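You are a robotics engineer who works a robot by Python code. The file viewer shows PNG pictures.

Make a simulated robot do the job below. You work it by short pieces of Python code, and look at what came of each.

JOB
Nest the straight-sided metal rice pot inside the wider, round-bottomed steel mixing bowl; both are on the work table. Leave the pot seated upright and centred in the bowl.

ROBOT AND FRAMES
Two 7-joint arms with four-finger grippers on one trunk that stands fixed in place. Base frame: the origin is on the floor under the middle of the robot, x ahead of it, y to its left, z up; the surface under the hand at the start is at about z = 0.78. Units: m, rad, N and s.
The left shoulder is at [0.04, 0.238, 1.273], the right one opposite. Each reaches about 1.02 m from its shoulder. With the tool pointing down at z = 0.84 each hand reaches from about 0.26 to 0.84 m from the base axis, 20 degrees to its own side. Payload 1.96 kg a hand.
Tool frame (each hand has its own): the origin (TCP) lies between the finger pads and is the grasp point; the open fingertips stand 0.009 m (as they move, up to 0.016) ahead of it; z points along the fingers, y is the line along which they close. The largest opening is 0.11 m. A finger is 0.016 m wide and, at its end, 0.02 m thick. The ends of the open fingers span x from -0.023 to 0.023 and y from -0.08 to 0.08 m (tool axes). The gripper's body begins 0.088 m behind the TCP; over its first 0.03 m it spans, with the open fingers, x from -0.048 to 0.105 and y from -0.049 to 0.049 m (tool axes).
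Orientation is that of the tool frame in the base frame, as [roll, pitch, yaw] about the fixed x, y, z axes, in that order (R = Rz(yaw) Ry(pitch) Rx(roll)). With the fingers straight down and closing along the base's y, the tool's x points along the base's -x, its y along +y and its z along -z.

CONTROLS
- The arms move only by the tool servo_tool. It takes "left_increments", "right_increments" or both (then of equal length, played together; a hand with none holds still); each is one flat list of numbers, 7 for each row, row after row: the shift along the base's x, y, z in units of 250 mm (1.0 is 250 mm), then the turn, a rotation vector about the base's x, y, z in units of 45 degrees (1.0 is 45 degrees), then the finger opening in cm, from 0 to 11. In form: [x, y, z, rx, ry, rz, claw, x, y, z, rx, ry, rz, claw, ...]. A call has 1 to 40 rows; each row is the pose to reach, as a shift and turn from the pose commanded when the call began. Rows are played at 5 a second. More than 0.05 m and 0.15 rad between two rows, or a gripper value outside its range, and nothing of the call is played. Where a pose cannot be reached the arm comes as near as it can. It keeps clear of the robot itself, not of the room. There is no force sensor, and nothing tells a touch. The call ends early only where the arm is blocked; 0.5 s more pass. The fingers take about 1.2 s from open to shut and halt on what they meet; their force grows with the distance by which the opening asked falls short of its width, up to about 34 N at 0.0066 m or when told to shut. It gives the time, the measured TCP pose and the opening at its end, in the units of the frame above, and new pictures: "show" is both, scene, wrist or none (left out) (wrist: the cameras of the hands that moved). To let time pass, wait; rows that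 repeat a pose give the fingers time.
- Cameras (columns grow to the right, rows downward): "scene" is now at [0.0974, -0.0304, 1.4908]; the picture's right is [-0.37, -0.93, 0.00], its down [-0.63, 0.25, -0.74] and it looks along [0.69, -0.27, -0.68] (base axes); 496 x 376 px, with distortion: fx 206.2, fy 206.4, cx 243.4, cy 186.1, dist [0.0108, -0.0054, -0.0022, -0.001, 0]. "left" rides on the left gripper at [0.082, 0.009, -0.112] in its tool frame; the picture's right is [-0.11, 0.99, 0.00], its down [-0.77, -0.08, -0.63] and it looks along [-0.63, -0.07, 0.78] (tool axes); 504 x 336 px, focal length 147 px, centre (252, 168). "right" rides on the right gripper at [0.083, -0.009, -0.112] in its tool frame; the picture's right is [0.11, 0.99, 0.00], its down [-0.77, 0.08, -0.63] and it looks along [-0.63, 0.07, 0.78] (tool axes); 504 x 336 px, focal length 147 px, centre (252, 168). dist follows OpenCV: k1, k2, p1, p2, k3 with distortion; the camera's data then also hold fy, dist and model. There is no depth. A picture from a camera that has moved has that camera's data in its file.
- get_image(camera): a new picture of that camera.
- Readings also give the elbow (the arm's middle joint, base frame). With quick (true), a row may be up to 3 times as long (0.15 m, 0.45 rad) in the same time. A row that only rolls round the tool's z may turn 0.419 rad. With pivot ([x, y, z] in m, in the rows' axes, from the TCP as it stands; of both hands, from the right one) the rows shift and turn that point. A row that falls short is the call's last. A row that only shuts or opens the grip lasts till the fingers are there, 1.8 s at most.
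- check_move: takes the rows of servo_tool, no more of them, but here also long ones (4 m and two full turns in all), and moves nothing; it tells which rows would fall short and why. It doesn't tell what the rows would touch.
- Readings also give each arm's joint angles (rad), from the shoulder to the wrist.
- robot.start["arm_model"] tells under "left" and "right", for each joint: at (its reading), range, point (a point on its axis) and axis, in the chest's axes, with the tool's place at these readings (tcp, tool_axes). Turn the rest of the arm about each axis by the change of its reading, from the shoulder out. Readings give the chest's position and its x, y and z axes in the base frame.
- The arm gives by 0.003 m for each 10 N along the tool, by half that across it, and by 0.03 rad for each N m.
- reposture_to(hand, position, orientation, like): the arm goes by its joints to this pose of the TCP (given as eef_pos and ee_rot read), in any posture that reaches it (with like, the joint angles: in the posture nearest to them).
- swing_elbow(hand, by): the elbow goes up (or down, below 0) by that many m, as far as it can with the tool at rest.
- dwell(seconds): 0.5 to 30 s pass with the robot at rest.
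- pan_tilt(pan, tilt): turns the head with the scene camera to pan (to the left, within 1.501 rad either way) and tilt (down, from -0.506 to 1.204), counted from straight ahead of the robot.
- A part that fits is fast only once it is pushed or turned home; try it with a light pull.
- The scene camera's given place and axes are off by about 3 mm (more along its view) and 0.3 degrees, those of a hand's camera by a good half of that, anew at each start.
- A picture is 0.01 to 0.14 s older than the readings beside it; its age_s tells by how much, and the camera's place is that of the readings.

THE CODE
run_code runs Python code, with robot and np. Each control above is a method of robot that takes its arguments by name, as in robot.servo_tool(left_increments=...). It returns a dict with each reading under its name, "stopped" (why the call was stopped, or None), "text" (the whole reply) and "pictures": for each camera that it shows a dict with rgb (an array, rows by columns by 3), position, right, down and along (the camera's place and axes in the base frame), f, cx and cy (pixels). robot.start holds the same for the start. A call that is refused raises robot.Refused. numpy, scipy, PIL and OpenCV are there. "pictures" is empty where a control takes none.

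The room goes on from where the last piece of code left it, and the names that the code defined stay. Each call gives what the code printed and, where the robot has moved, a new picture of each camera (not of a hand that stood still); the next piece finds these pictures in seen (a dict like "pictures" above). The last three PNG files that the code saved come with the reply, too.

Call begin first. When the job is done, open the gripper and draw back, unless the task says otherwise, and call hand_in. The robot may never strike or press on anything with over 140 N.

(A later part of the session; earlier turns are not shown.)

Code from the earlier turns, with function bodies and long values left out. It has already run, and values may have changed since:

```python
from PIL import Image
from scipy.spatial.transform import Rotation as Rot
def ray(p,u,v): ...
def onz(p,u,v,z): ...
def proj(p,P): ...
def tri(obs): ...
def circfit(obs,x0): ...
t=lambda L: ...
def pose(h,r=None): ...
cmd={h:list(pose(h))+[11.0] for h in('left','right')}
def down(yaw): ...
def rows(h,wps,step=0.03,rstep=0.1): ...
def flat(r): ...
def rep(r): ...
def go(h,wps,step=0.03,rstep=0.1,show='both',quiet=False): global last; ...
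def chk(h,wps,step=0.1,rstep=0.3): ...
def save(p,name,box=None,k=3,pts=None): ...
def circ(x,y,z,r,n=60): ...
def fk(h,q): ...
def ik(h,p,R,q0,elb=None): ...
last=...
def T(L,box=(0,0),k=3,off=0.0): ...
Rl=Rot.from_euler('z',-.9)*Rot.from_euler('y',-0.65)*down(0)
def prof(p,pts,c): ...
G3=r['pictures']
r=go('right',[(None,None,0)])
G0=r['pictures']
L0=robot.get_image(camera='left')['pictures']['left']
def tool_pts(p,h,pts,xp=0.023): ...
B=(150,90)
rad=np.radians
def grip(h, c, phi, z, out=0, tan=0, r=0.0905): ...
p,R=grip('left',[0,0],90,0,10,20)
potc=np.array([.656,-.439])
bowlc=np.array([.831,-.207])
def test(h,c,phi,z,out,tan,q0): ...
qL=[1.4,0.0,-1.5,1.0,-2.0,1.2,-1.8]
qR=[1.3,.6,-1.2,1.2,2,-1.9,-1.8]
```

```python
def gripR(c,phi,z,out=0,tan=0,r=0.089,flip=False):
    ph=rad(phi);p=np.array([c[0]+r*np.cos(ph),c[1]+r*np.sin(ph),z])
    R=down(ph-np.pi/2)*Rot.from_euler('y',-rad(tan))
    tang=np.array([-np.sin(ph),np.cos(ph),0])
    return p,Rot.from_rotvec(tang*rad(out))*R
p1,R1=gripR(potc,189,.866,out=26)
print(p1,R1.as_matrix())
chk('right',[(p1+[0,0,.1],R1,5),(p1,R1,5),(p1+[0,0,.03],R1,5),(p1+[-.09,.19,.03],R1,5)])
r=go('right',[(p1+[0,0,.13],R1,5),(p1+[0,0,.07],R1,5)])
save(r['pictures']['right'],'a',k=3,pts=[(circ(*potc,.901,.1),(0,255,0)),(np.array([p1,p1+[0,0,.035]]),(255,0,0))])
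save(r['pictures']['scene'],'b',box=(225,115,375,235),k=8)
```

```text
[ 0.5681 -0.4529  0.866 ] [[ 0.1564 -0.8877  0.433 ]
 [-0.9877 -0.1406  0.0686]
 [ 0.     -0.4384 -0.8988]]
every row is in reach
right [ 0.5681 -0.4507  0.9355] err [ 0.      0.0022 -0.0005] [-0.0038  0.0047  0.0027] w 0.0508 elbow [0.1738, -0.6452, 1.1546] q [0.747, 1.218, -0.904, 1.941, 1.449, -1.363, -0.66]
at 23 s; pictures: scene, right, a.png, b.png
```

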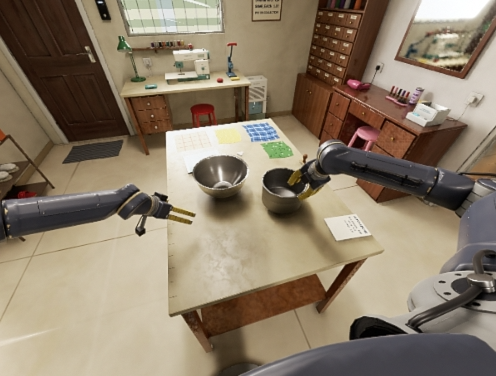

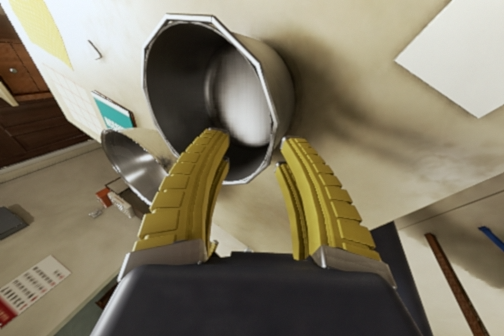

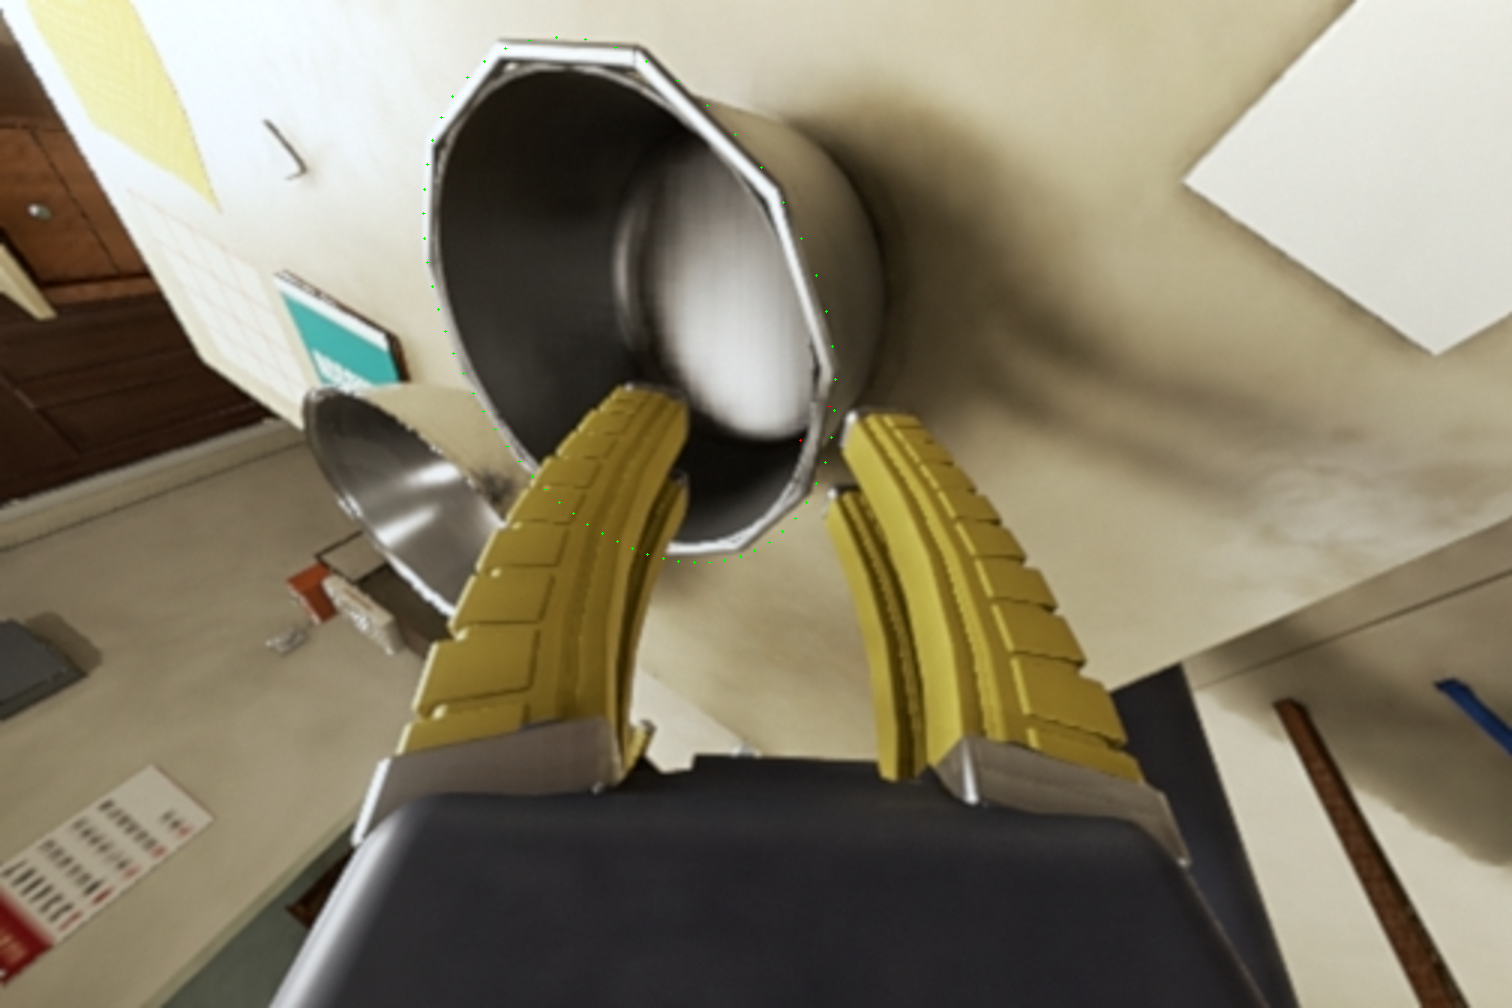

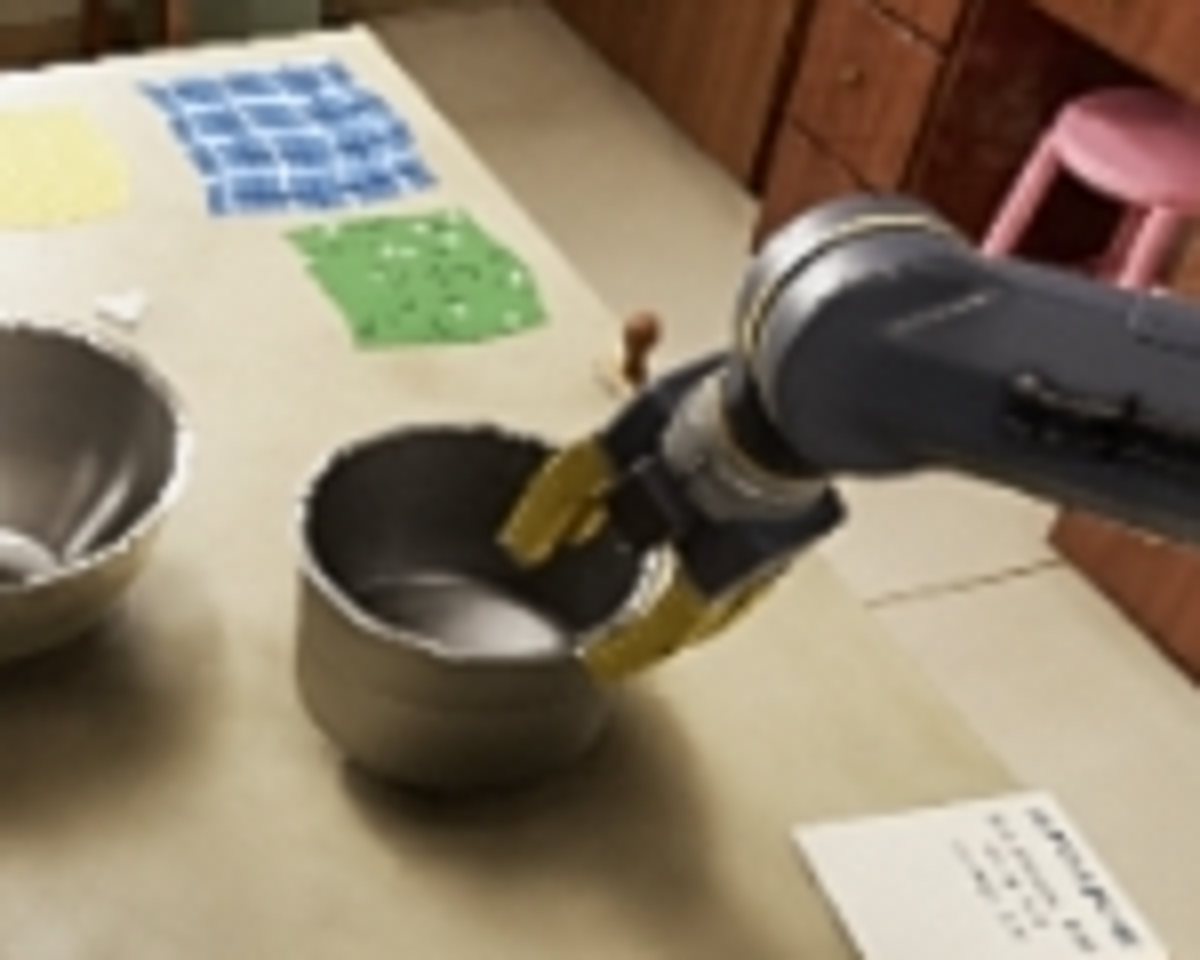

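```python
chk('left',[([.52,.0,.88],Rl,11)])
go('left',[([.52,.0,.88],Rl,11)])
r=go('right',[(p1,R1,5)],step=.015)
r=go('right',[(None,None,3),(None,None,2),(None,None,1.2),(None,None,0.6),(None,None,0),(None,None,0),(None,None,0)]);W1=r['pictures']
L1=robot.get_image(camera='left')['pictures']['left']
save(W1['right'],'a',k=3)
save(L1,'b',box=(150,120,330,270),k=7);Image.open('b.png').rotate(180).save('b.png')
```

```text
every row is in reach
left [ 0.5194 -0.0008  0.8789] err [-0.0006 -0.0008 -0.0011] [ 0.0028 -0.0035  0.0028] w 0.1102 elbow [0.427, 0.4342, 1.1736] q [1.347, 0.525, -1.922, 2.075, -2.827, 1.002, -2.367]
right [ 0.5681 -0.4537  0.8661] err [ 0.     -0.0008  0.0001] [-0.0038  0.0047  0.0017] w 0.0508 elbow [0.1741, -0.6345, 1.1266] q [0.644, 1.171, -0.927, 1.861, 1.312, -1.225, -0.716]
right [ 0.5679 -0.4534  0.866 ] err [-0.0002 -0.0005  0.    ] [0.003  0.0067 0.0027] w 0.0027 elbow [0.1741, -0.6345, 1.1266] q [0.646, 1.171, -0.927, 1.859, 1.321, -1.223, -0.721]
at 28 s; pictures: scene, right, left, a.png, b.png
```

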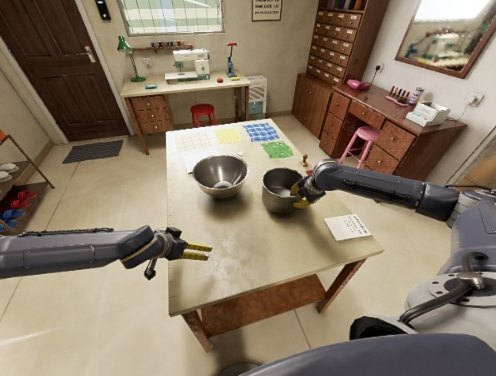

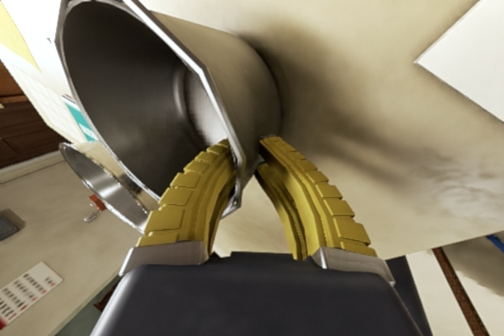

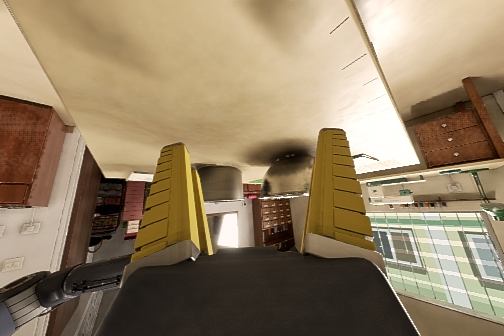

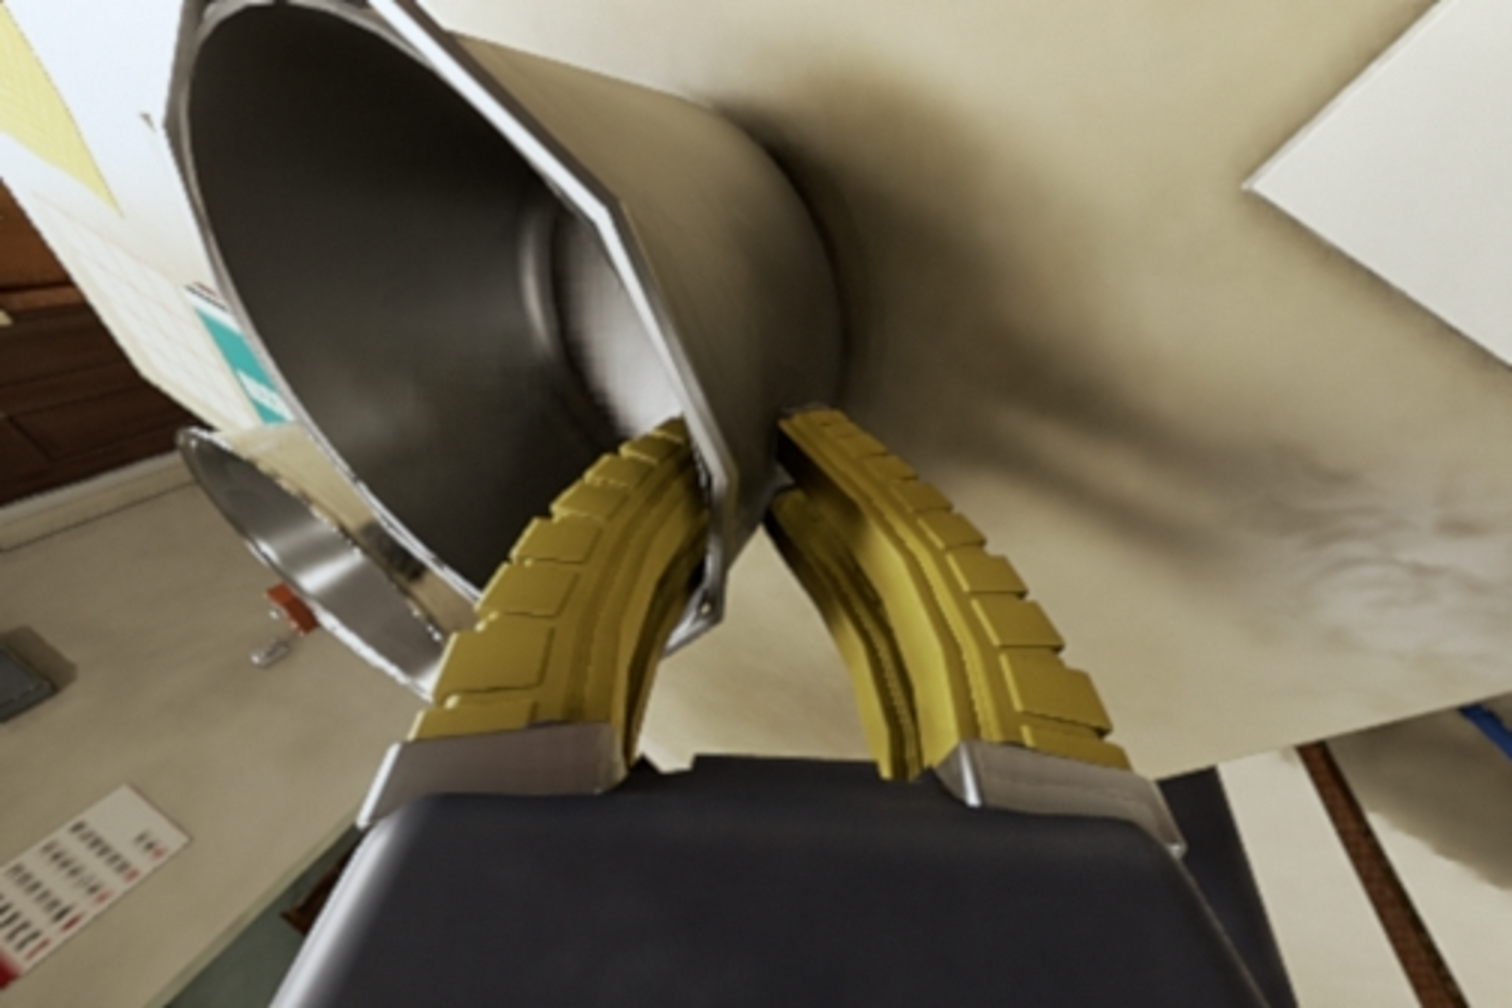

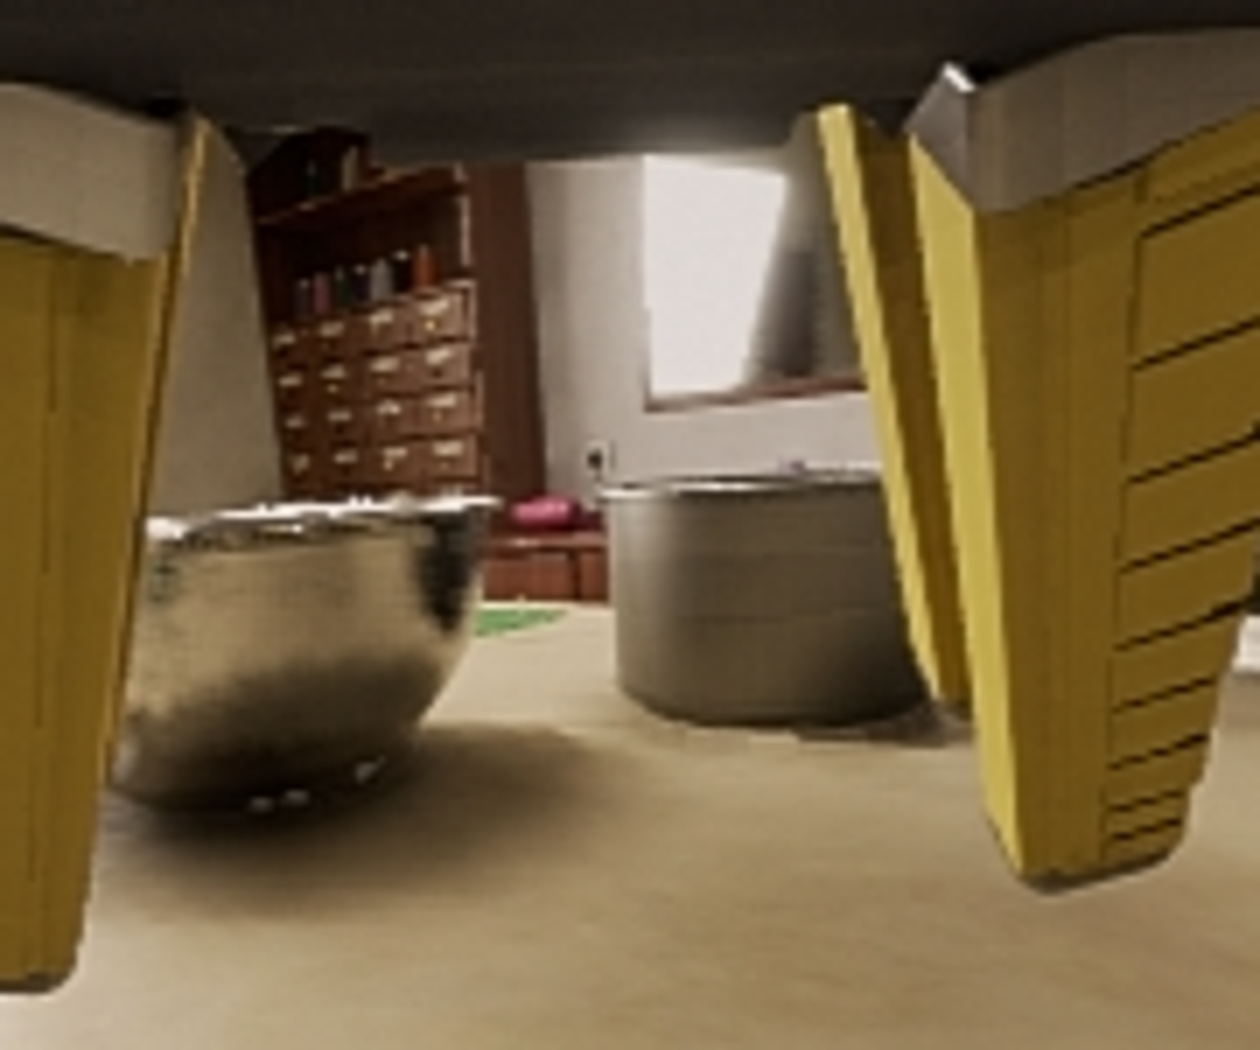

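```python
r=go('right',[(p1+[0,0,.025],R1,0)],step=.006);W2=r['pictures']
L2=robot.get_image(camera='left')['pictures']['left']
save(W2['right'],'a',k=3)
save(L2,'b',box=(150,120,330,270),k=7);Image.open('b.png').rotate(180).save('b.png')
```

```text
right [ 0.5689 -0.4538  0.8915] err [ 0.0008 -0.0009  0.0005] [0.0036 0.0028 0.0017] w 0.002 elbow [0.174, -0.6404, 1.1379] q [0.679, 1.192, -0.918, 1.892, 1.367, -1.267, -0.702]
at 29 s; pictures: scene, right, a.png, b.png
```

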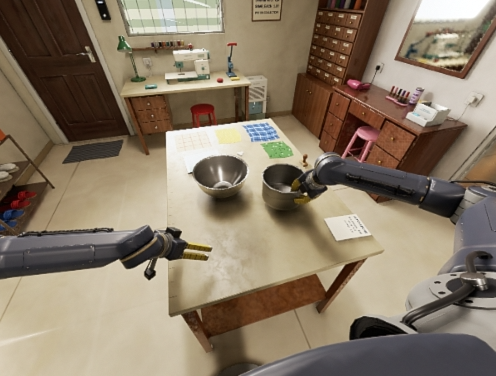

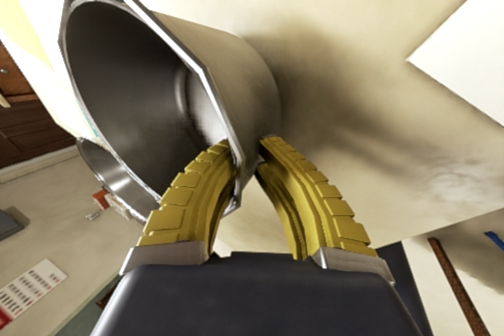

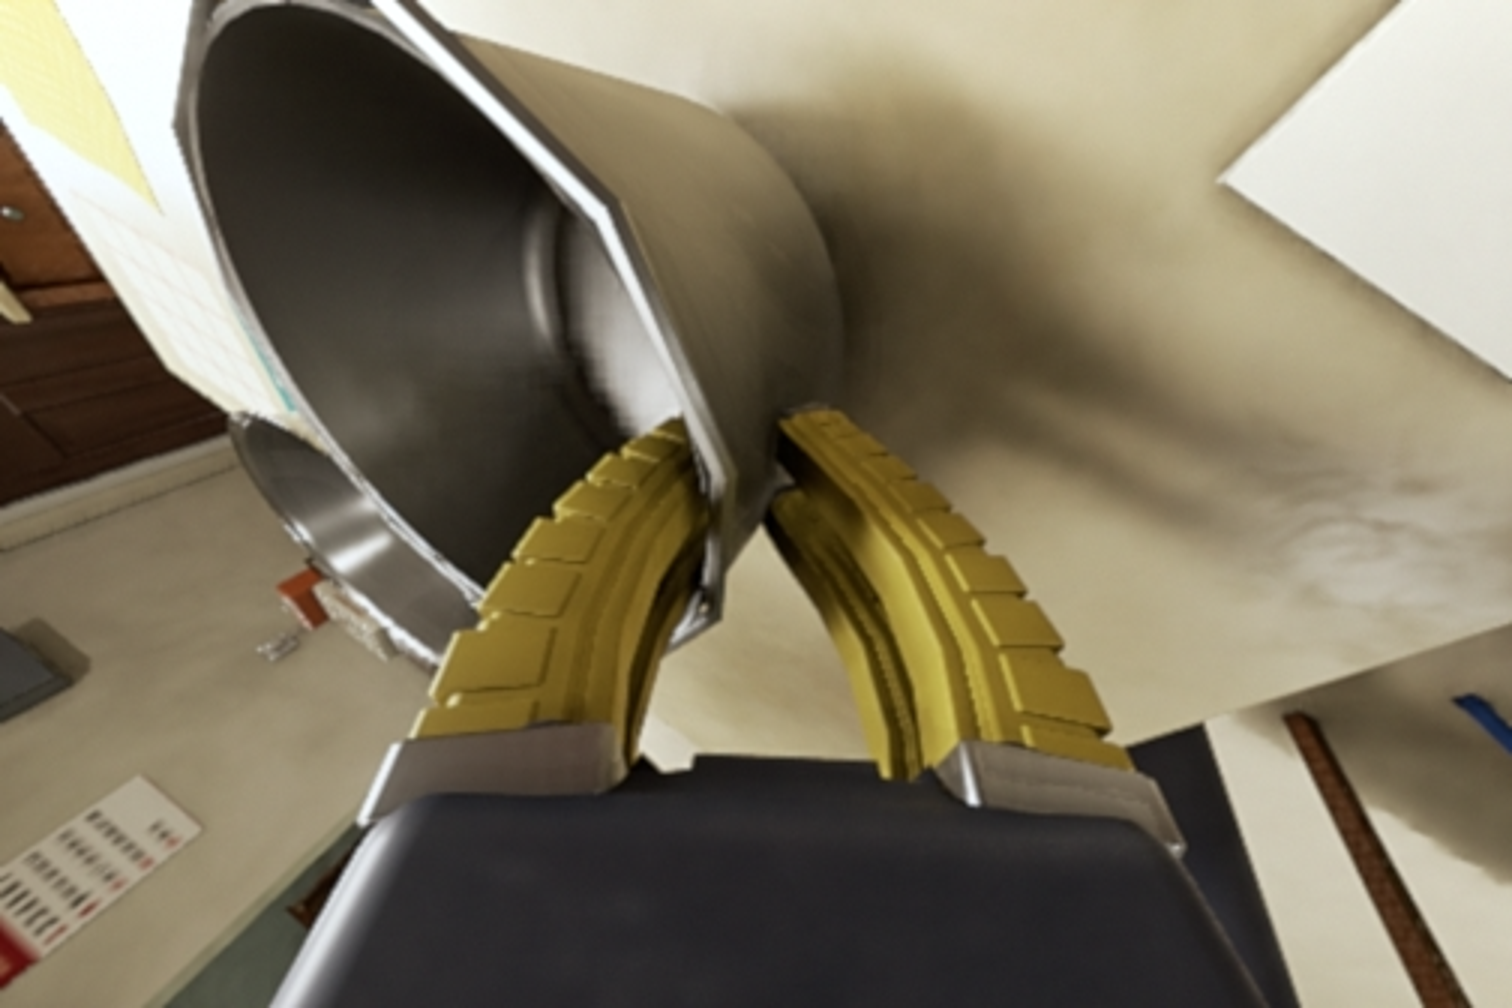

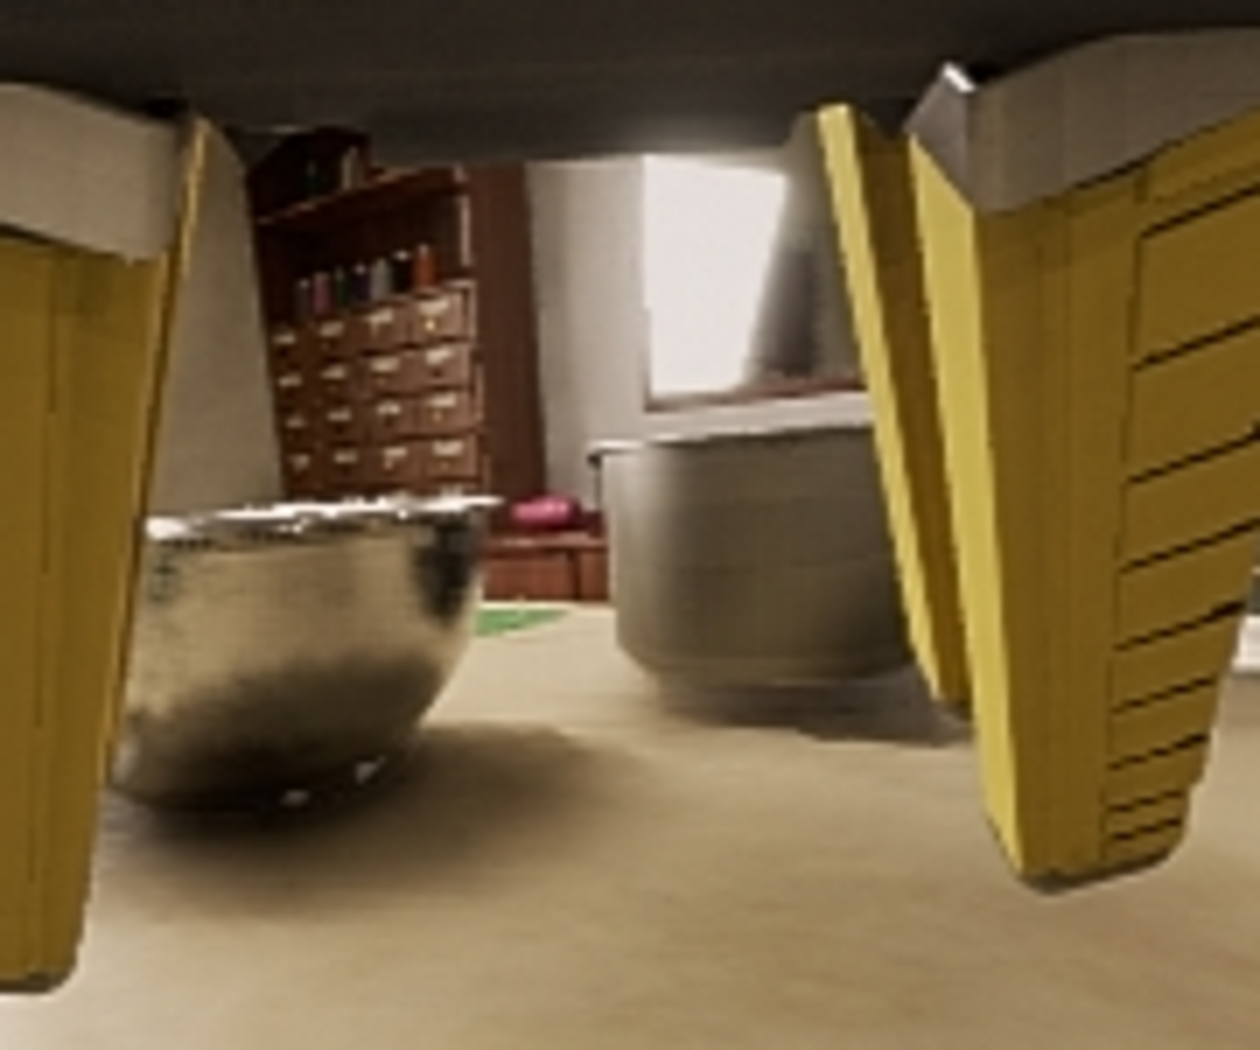

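```python
stage=np.array([.575,-.26])
d=np.r_[stage-potc,0]
wp=[(p1+[0,0,.035],R1,0),(p1+[d[0],.03,.035],R1,0),(p1+d+[0,0,.035],R1,0),(p1+d+[0,0,.012],R1,0)]
chk('right',wp)
r=go('right',wp,step=.015);W3=r['pictures']
r=go('right',[(p1+d,R1,0)],step=.003);W4=r['pictures']
L3=robot.get_image(camera='left')['pictures']['left']
save(W4['right'],'a',k=3)
save(L3,'b',box=(110,110,330,270),k=6);Image.open('b.png').rotate(180).save('b.png')
```

```text
every row is in reach
right [ 0.4875 -0.2752  0.8787] err [ 0.0004 -0.0013  0.0007] [ 0.0001 -0.0008  0.0017] w 0.002 elbow [0.2181, -0.5888, 1.0677] q [0.642, 0.976, -1.021, 2.276, 1.178, -1.696, -0.07]
right [ 0.4864 -0.2747  0.8691] err [-0.0007 -0.0008  0.0031] [ 0.0001 -0.0008 -0.0003] w 0.0034 elbow [0.2127, -0.588, 1.0603] q [0.623, 0.97, -1.025, 2.262, 1.148, -1.676, -0.084]
at 35 s; pictures: scene, right, a.png, b.png
```

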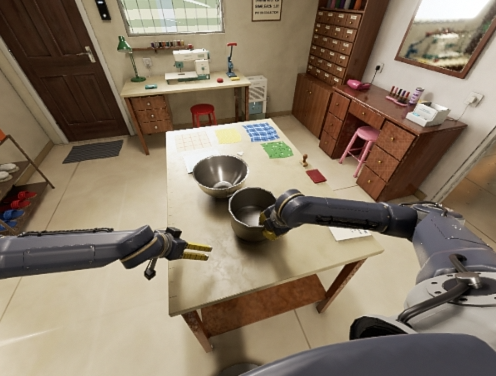

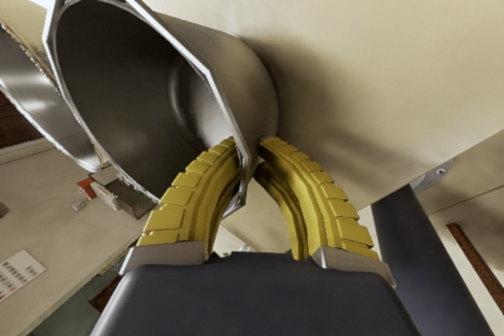

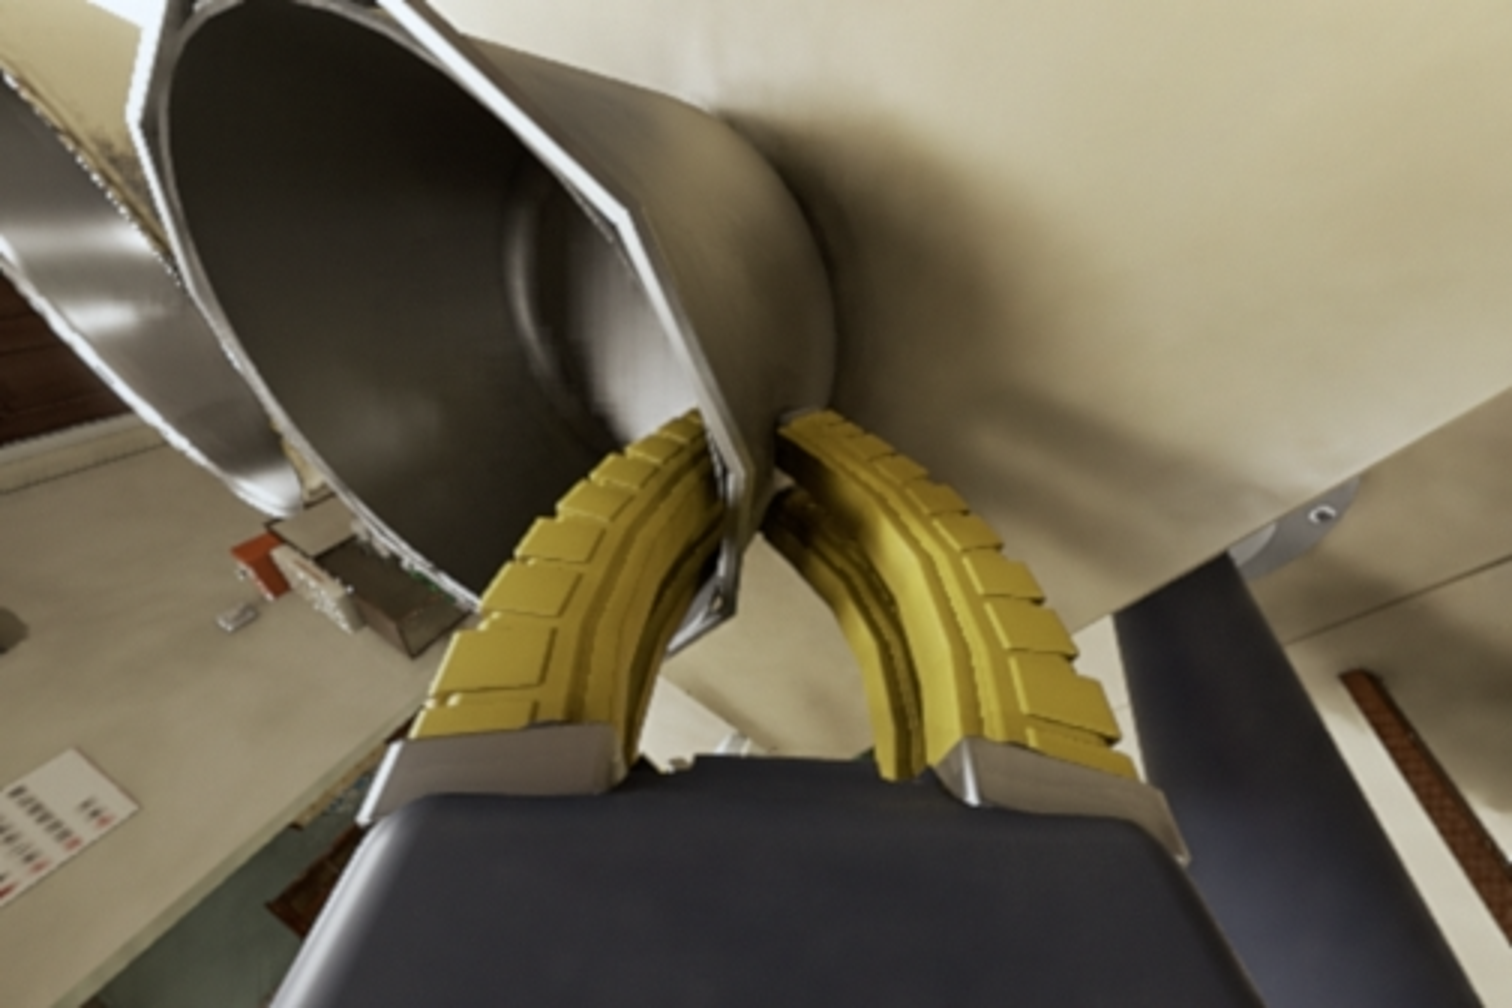

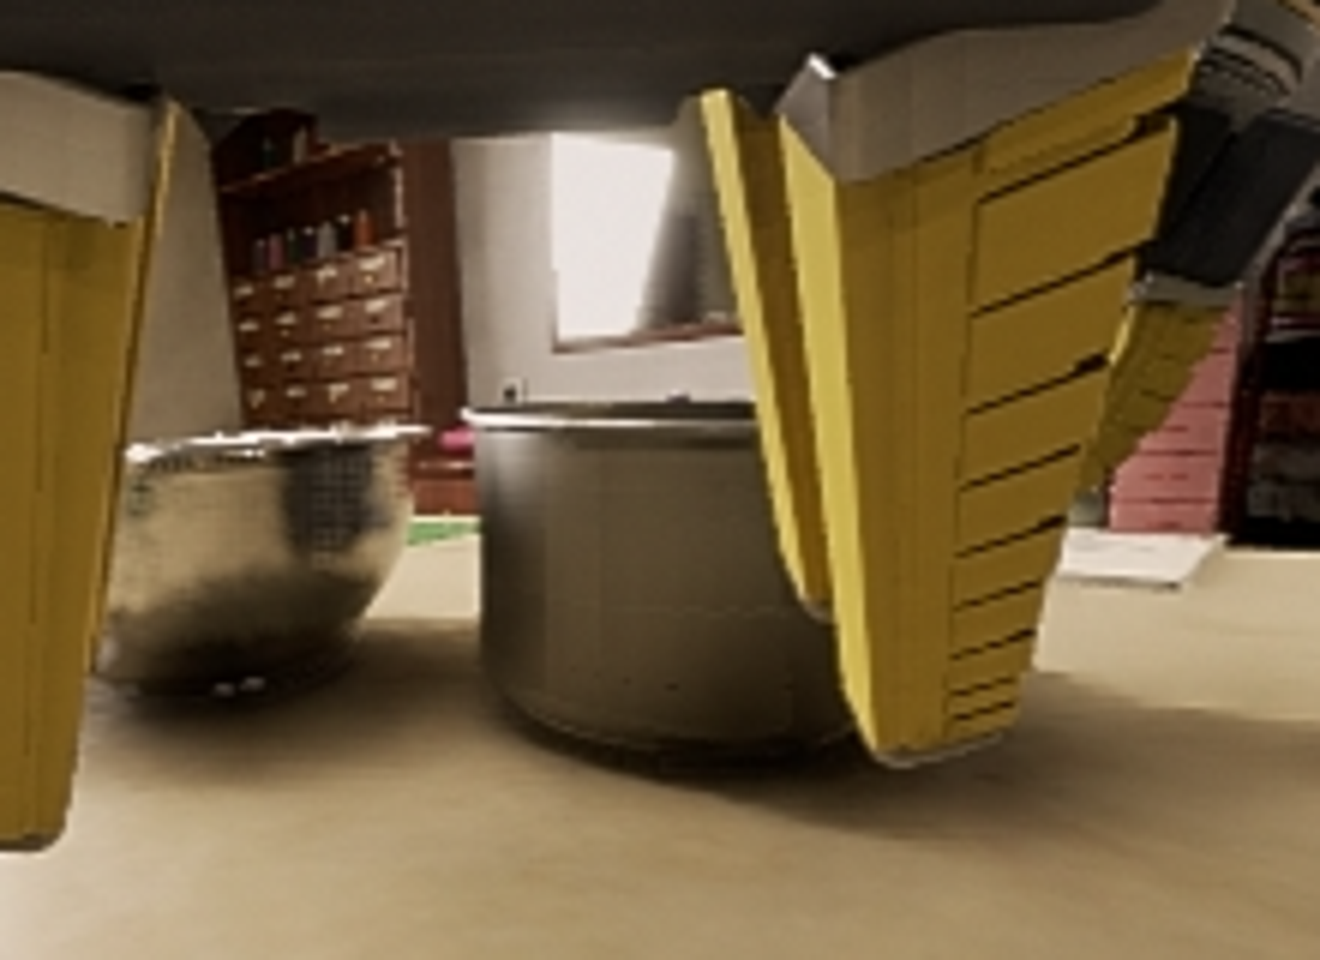

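```python
r=go('right',[(p1+d+[0,0,.003],R1,0),(None,None,0)]);W5=r['pictures']
r=go('right',[(None,None,.8),(None,None,1.5),(None,None,2.5),(None,None,3.5),(None,None,5),(None,None,5)]);W6=r['pictures']
r=go('right',[(p1+d+[0,0,.10],R1,5)],step=.015);W7=r['pictures']
save(W5['right'],'a',k=2);save(W6['right'],'b',k=2);save(W7['right'],'c',k=3,pts=[(circ(*stage,.901,.1),(0,255,0))])
```

```text
right [ 0.4876 -0.2747  0.8688] err [ 0.0005 -0.0008 -0.0002] [ 0.0008  0.0013 -0.0003] w 0.002 elbow [0.2148, -0.5871, 1.0635] q [0.627, 0.97, -1.025, 2.264, 1.152, -1.679, -0.08]
right [ 0.4871 -0.2748  0.8686] err [ 0.     -0.0009 -0.0004] [ 0.      0.0063 -0.0003] w 0.0513 elbow [0.2148, -0.5871, 1.0635] q [0.628, 0.97, -1.026, 2.262, 1.157, -1.681, -0.08]
right [ 0.4862 -0.2731  0.9636] err [-0.0009  0.0008 -0.0024] [ 0.      0.0063 -0.0003] w 0.0513 elbow [0.2431, -0.5999, 1.113] q [0.838, 1.005, -1.012, 2.377, 1.457, -1.878, 0.066]
at 39 s; pictures: scene, right, a.png, b.png, c.png
```

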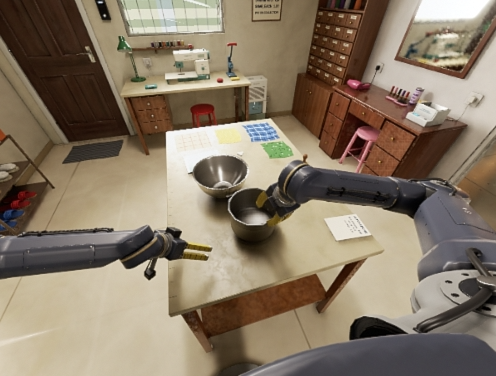

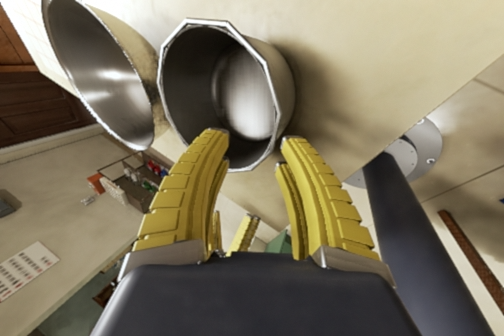

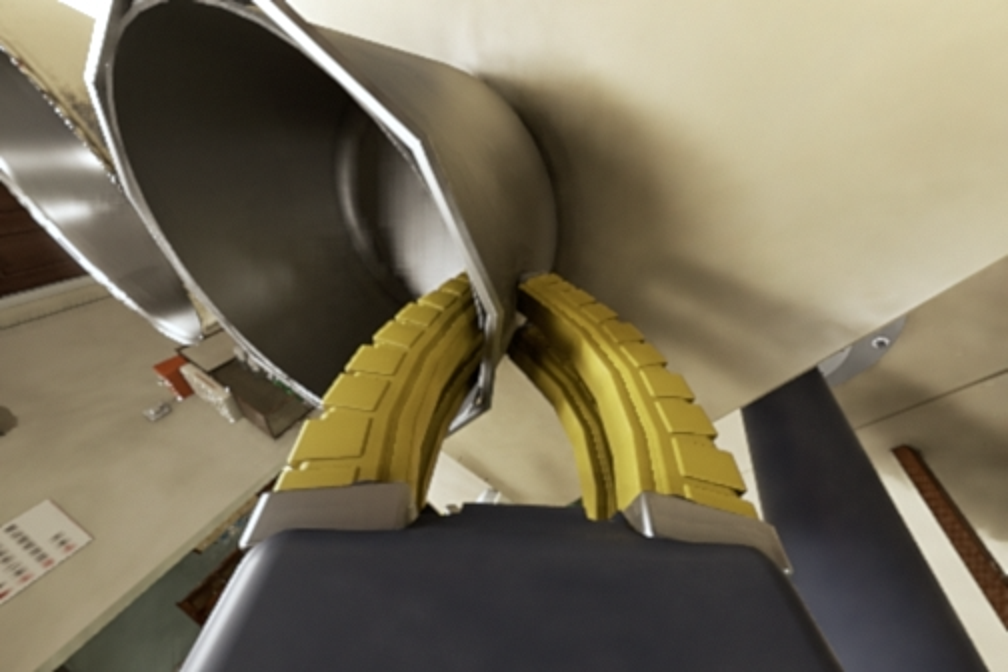

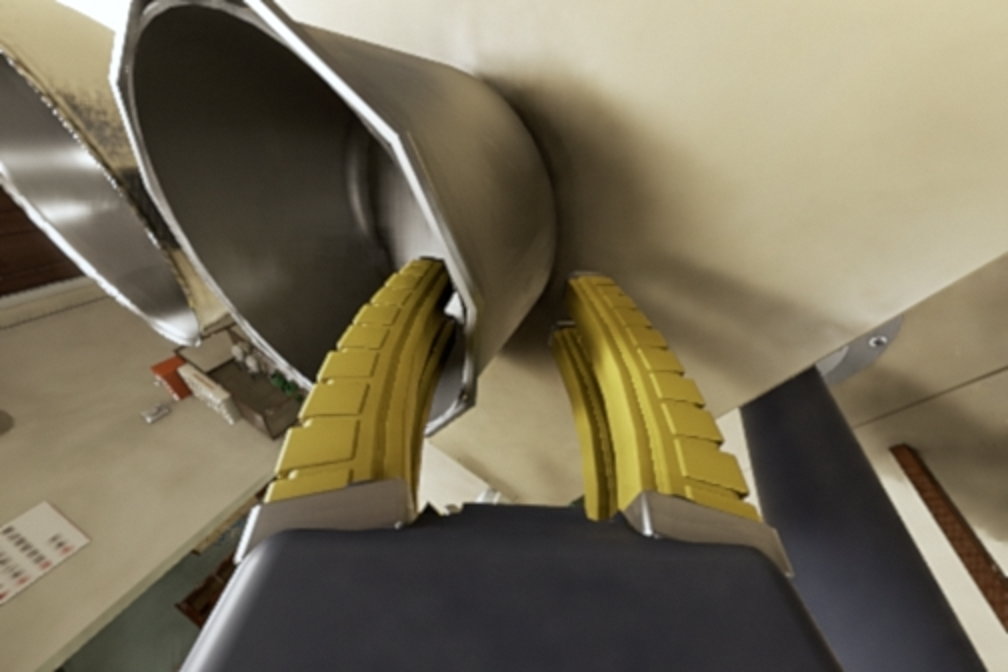

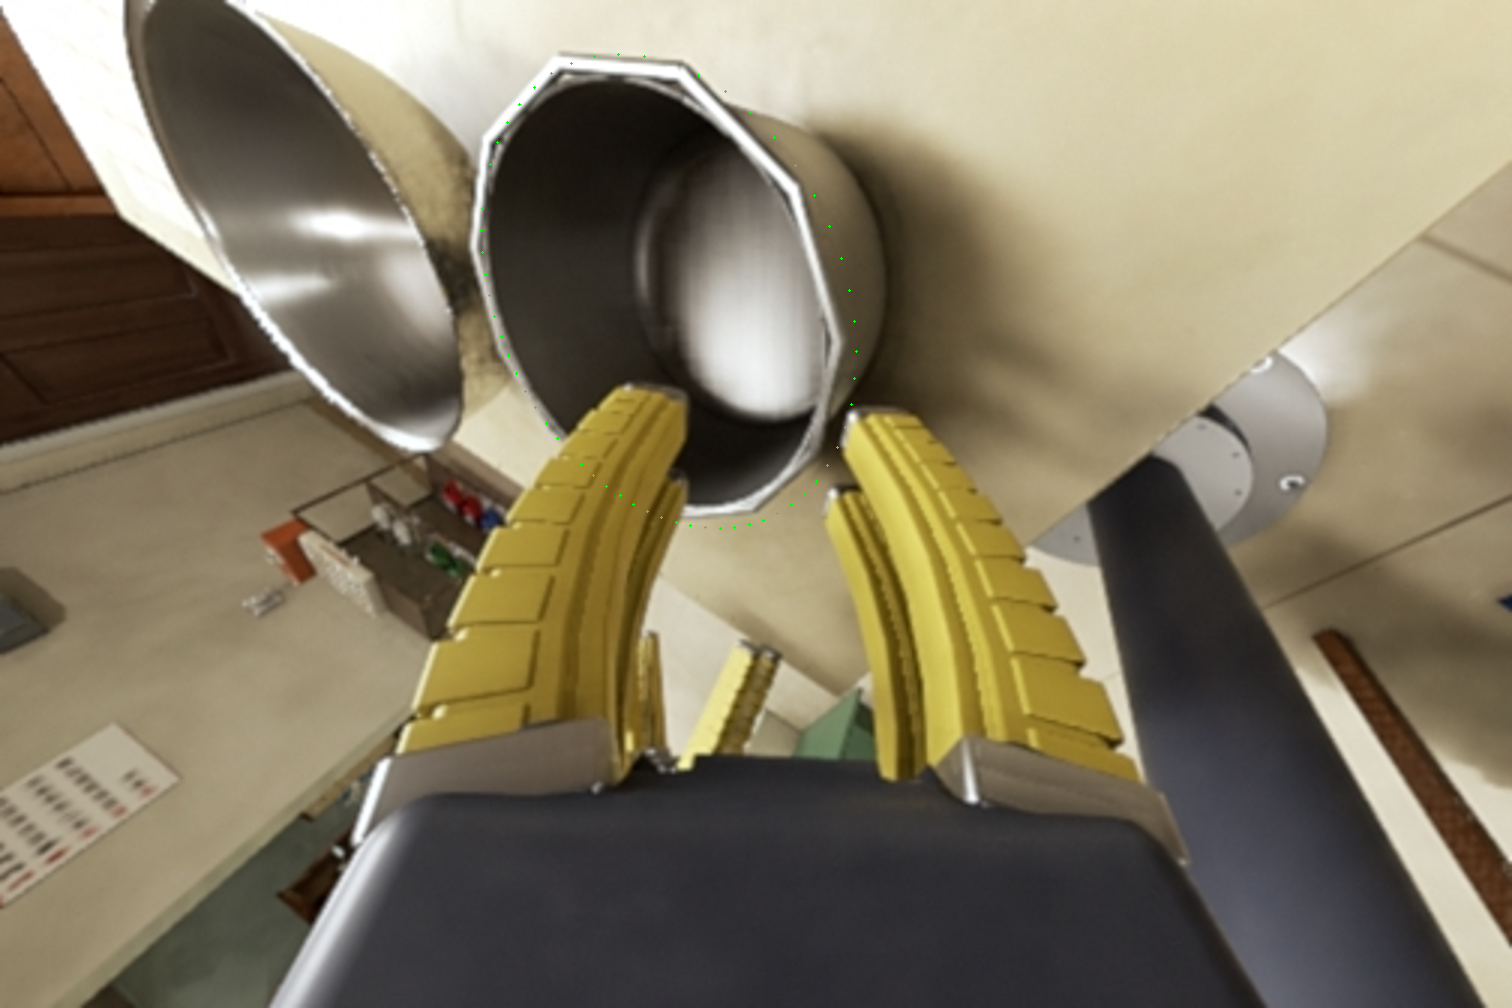

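```python
def rows2(wps,step=0.015,rstep=0.1):
    cur={h:list(cmd[h]) for h in cmd};out={h:[] for h in cmd}
    for wp in wps:
        tg={};n=1
        for h in cmd:
            p,R,w=wp.get(h,(None,None,None));pp,Rp,w_=cur[h]
            tg[h]=[pp if p is None else np.array(p,float),Rp if R is None else R,w_ if w is None else w]
            n=int(max(n,np.ceil(np.linalg.norm(tg[h][0]-pp)/step-1e-6),np.ceil((tg[h][1]*Rp.inv()).magnitude()/rstep)))
        for h in cmd:
            p0,R0,_=cmd[h];pp,Rp,w_=cur[h];p,R,w=tg[h];rv=(R*Rp.inv()).as_rotvec()
            for i in range(1,n+1):
                a=i/n
                out[h].append(list((pp+a*(p-pp)-p0)/.25)+list((Rot.from_rotvec(a*rv)*Rp*R0.inv()).as_rotvec()/(np.pi/4))+[w_+a*(w-w_)])
        cur=tg
    return out,cur
def go2(wps,step=0.015,rstep=0.1):
    global last
    o,end=rows2(wps,step,rstep)
    last=robot.servo_tool(left_increments=flat(o['left']),right_increments=flat(o['right']),show='both')
    for h in cmd:
        cmd[h]=end[h];p,R=pose(h)
        print(h,p,'err',p-end[h][0],(R*end[h][1].inv()).as_rotvec(),'w',last[h+'_width'],'q',last[h+'_joint angles'])
    if last['stopped']:
        print('STOP',last['text'])
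        for h in cmd: cmd[h]=list(pose(h))+[end[h][2]]
    return last['pictures']
def chk2(wps,step=.06,rstep=.3):
    o,_=rows2(wps,step,rstep);print(len(o['left']),robot.check_move(left_increments=flat(o['left']),right_increments=flat(o['right']))['text'])
def both(c,z,w,wl=None):
    return {'left':(*grip('left',c,129,z,12,9,r=.0895),w if wl is None else wl),'right':(*grip('right',c,279,z,0,12,r=.0895),w)}
stage=np.array([.580,-.261])
pre=[{'left':([.52,-.0,1.0],None,8),'right':([.50,-.30,1.0],None,5)},both(stage,1.0,5),both(stage,.96,5)]
chk2(pre+[both(stage,.886,5),both(stage,1.04,5),both(bowlc,1.04,5),both(bowlc,.905,5)])
```

```text
22 every row is in reach
at 39 s; pictures: scene
```

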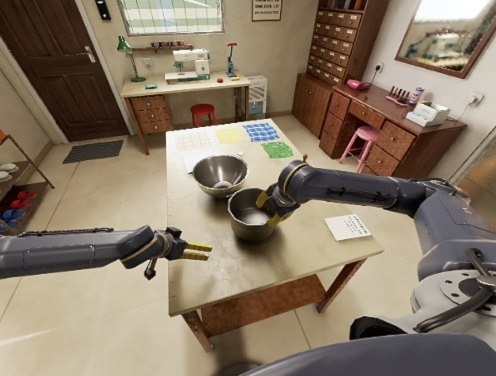

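```python
X1=go2(pre,step=.025)
X1['scene']=X1.get('scene')
for h in('left','right'):
    save(X1[h],h,k=3,pts=[(circ(*stage,.901,.1),(0,255,0)),(circ(*bowlc,.903,.128),(255,0,0))])
```

```text
left [ 0.5248 -0.1891  0.9588] err [ 0.0011  0.0023 -0.0012] [0.0014 0.002  0.0014] w 0.0511 q [1.421, -0.084, -1.648, 1.585, -2.536, 1.785, -1.3]
right [ 0.5952 -0.3486  0.96  ] err [0.0012 0.0008 0.    ] [-0.0008  0.0013 -0.0036] w 0.051 q [1.031, 0.949, -1.056, 1.861, 1.77, -1.88, 1.25]
at 44 s; pictures: scene, right, left, left.png, right.png
```

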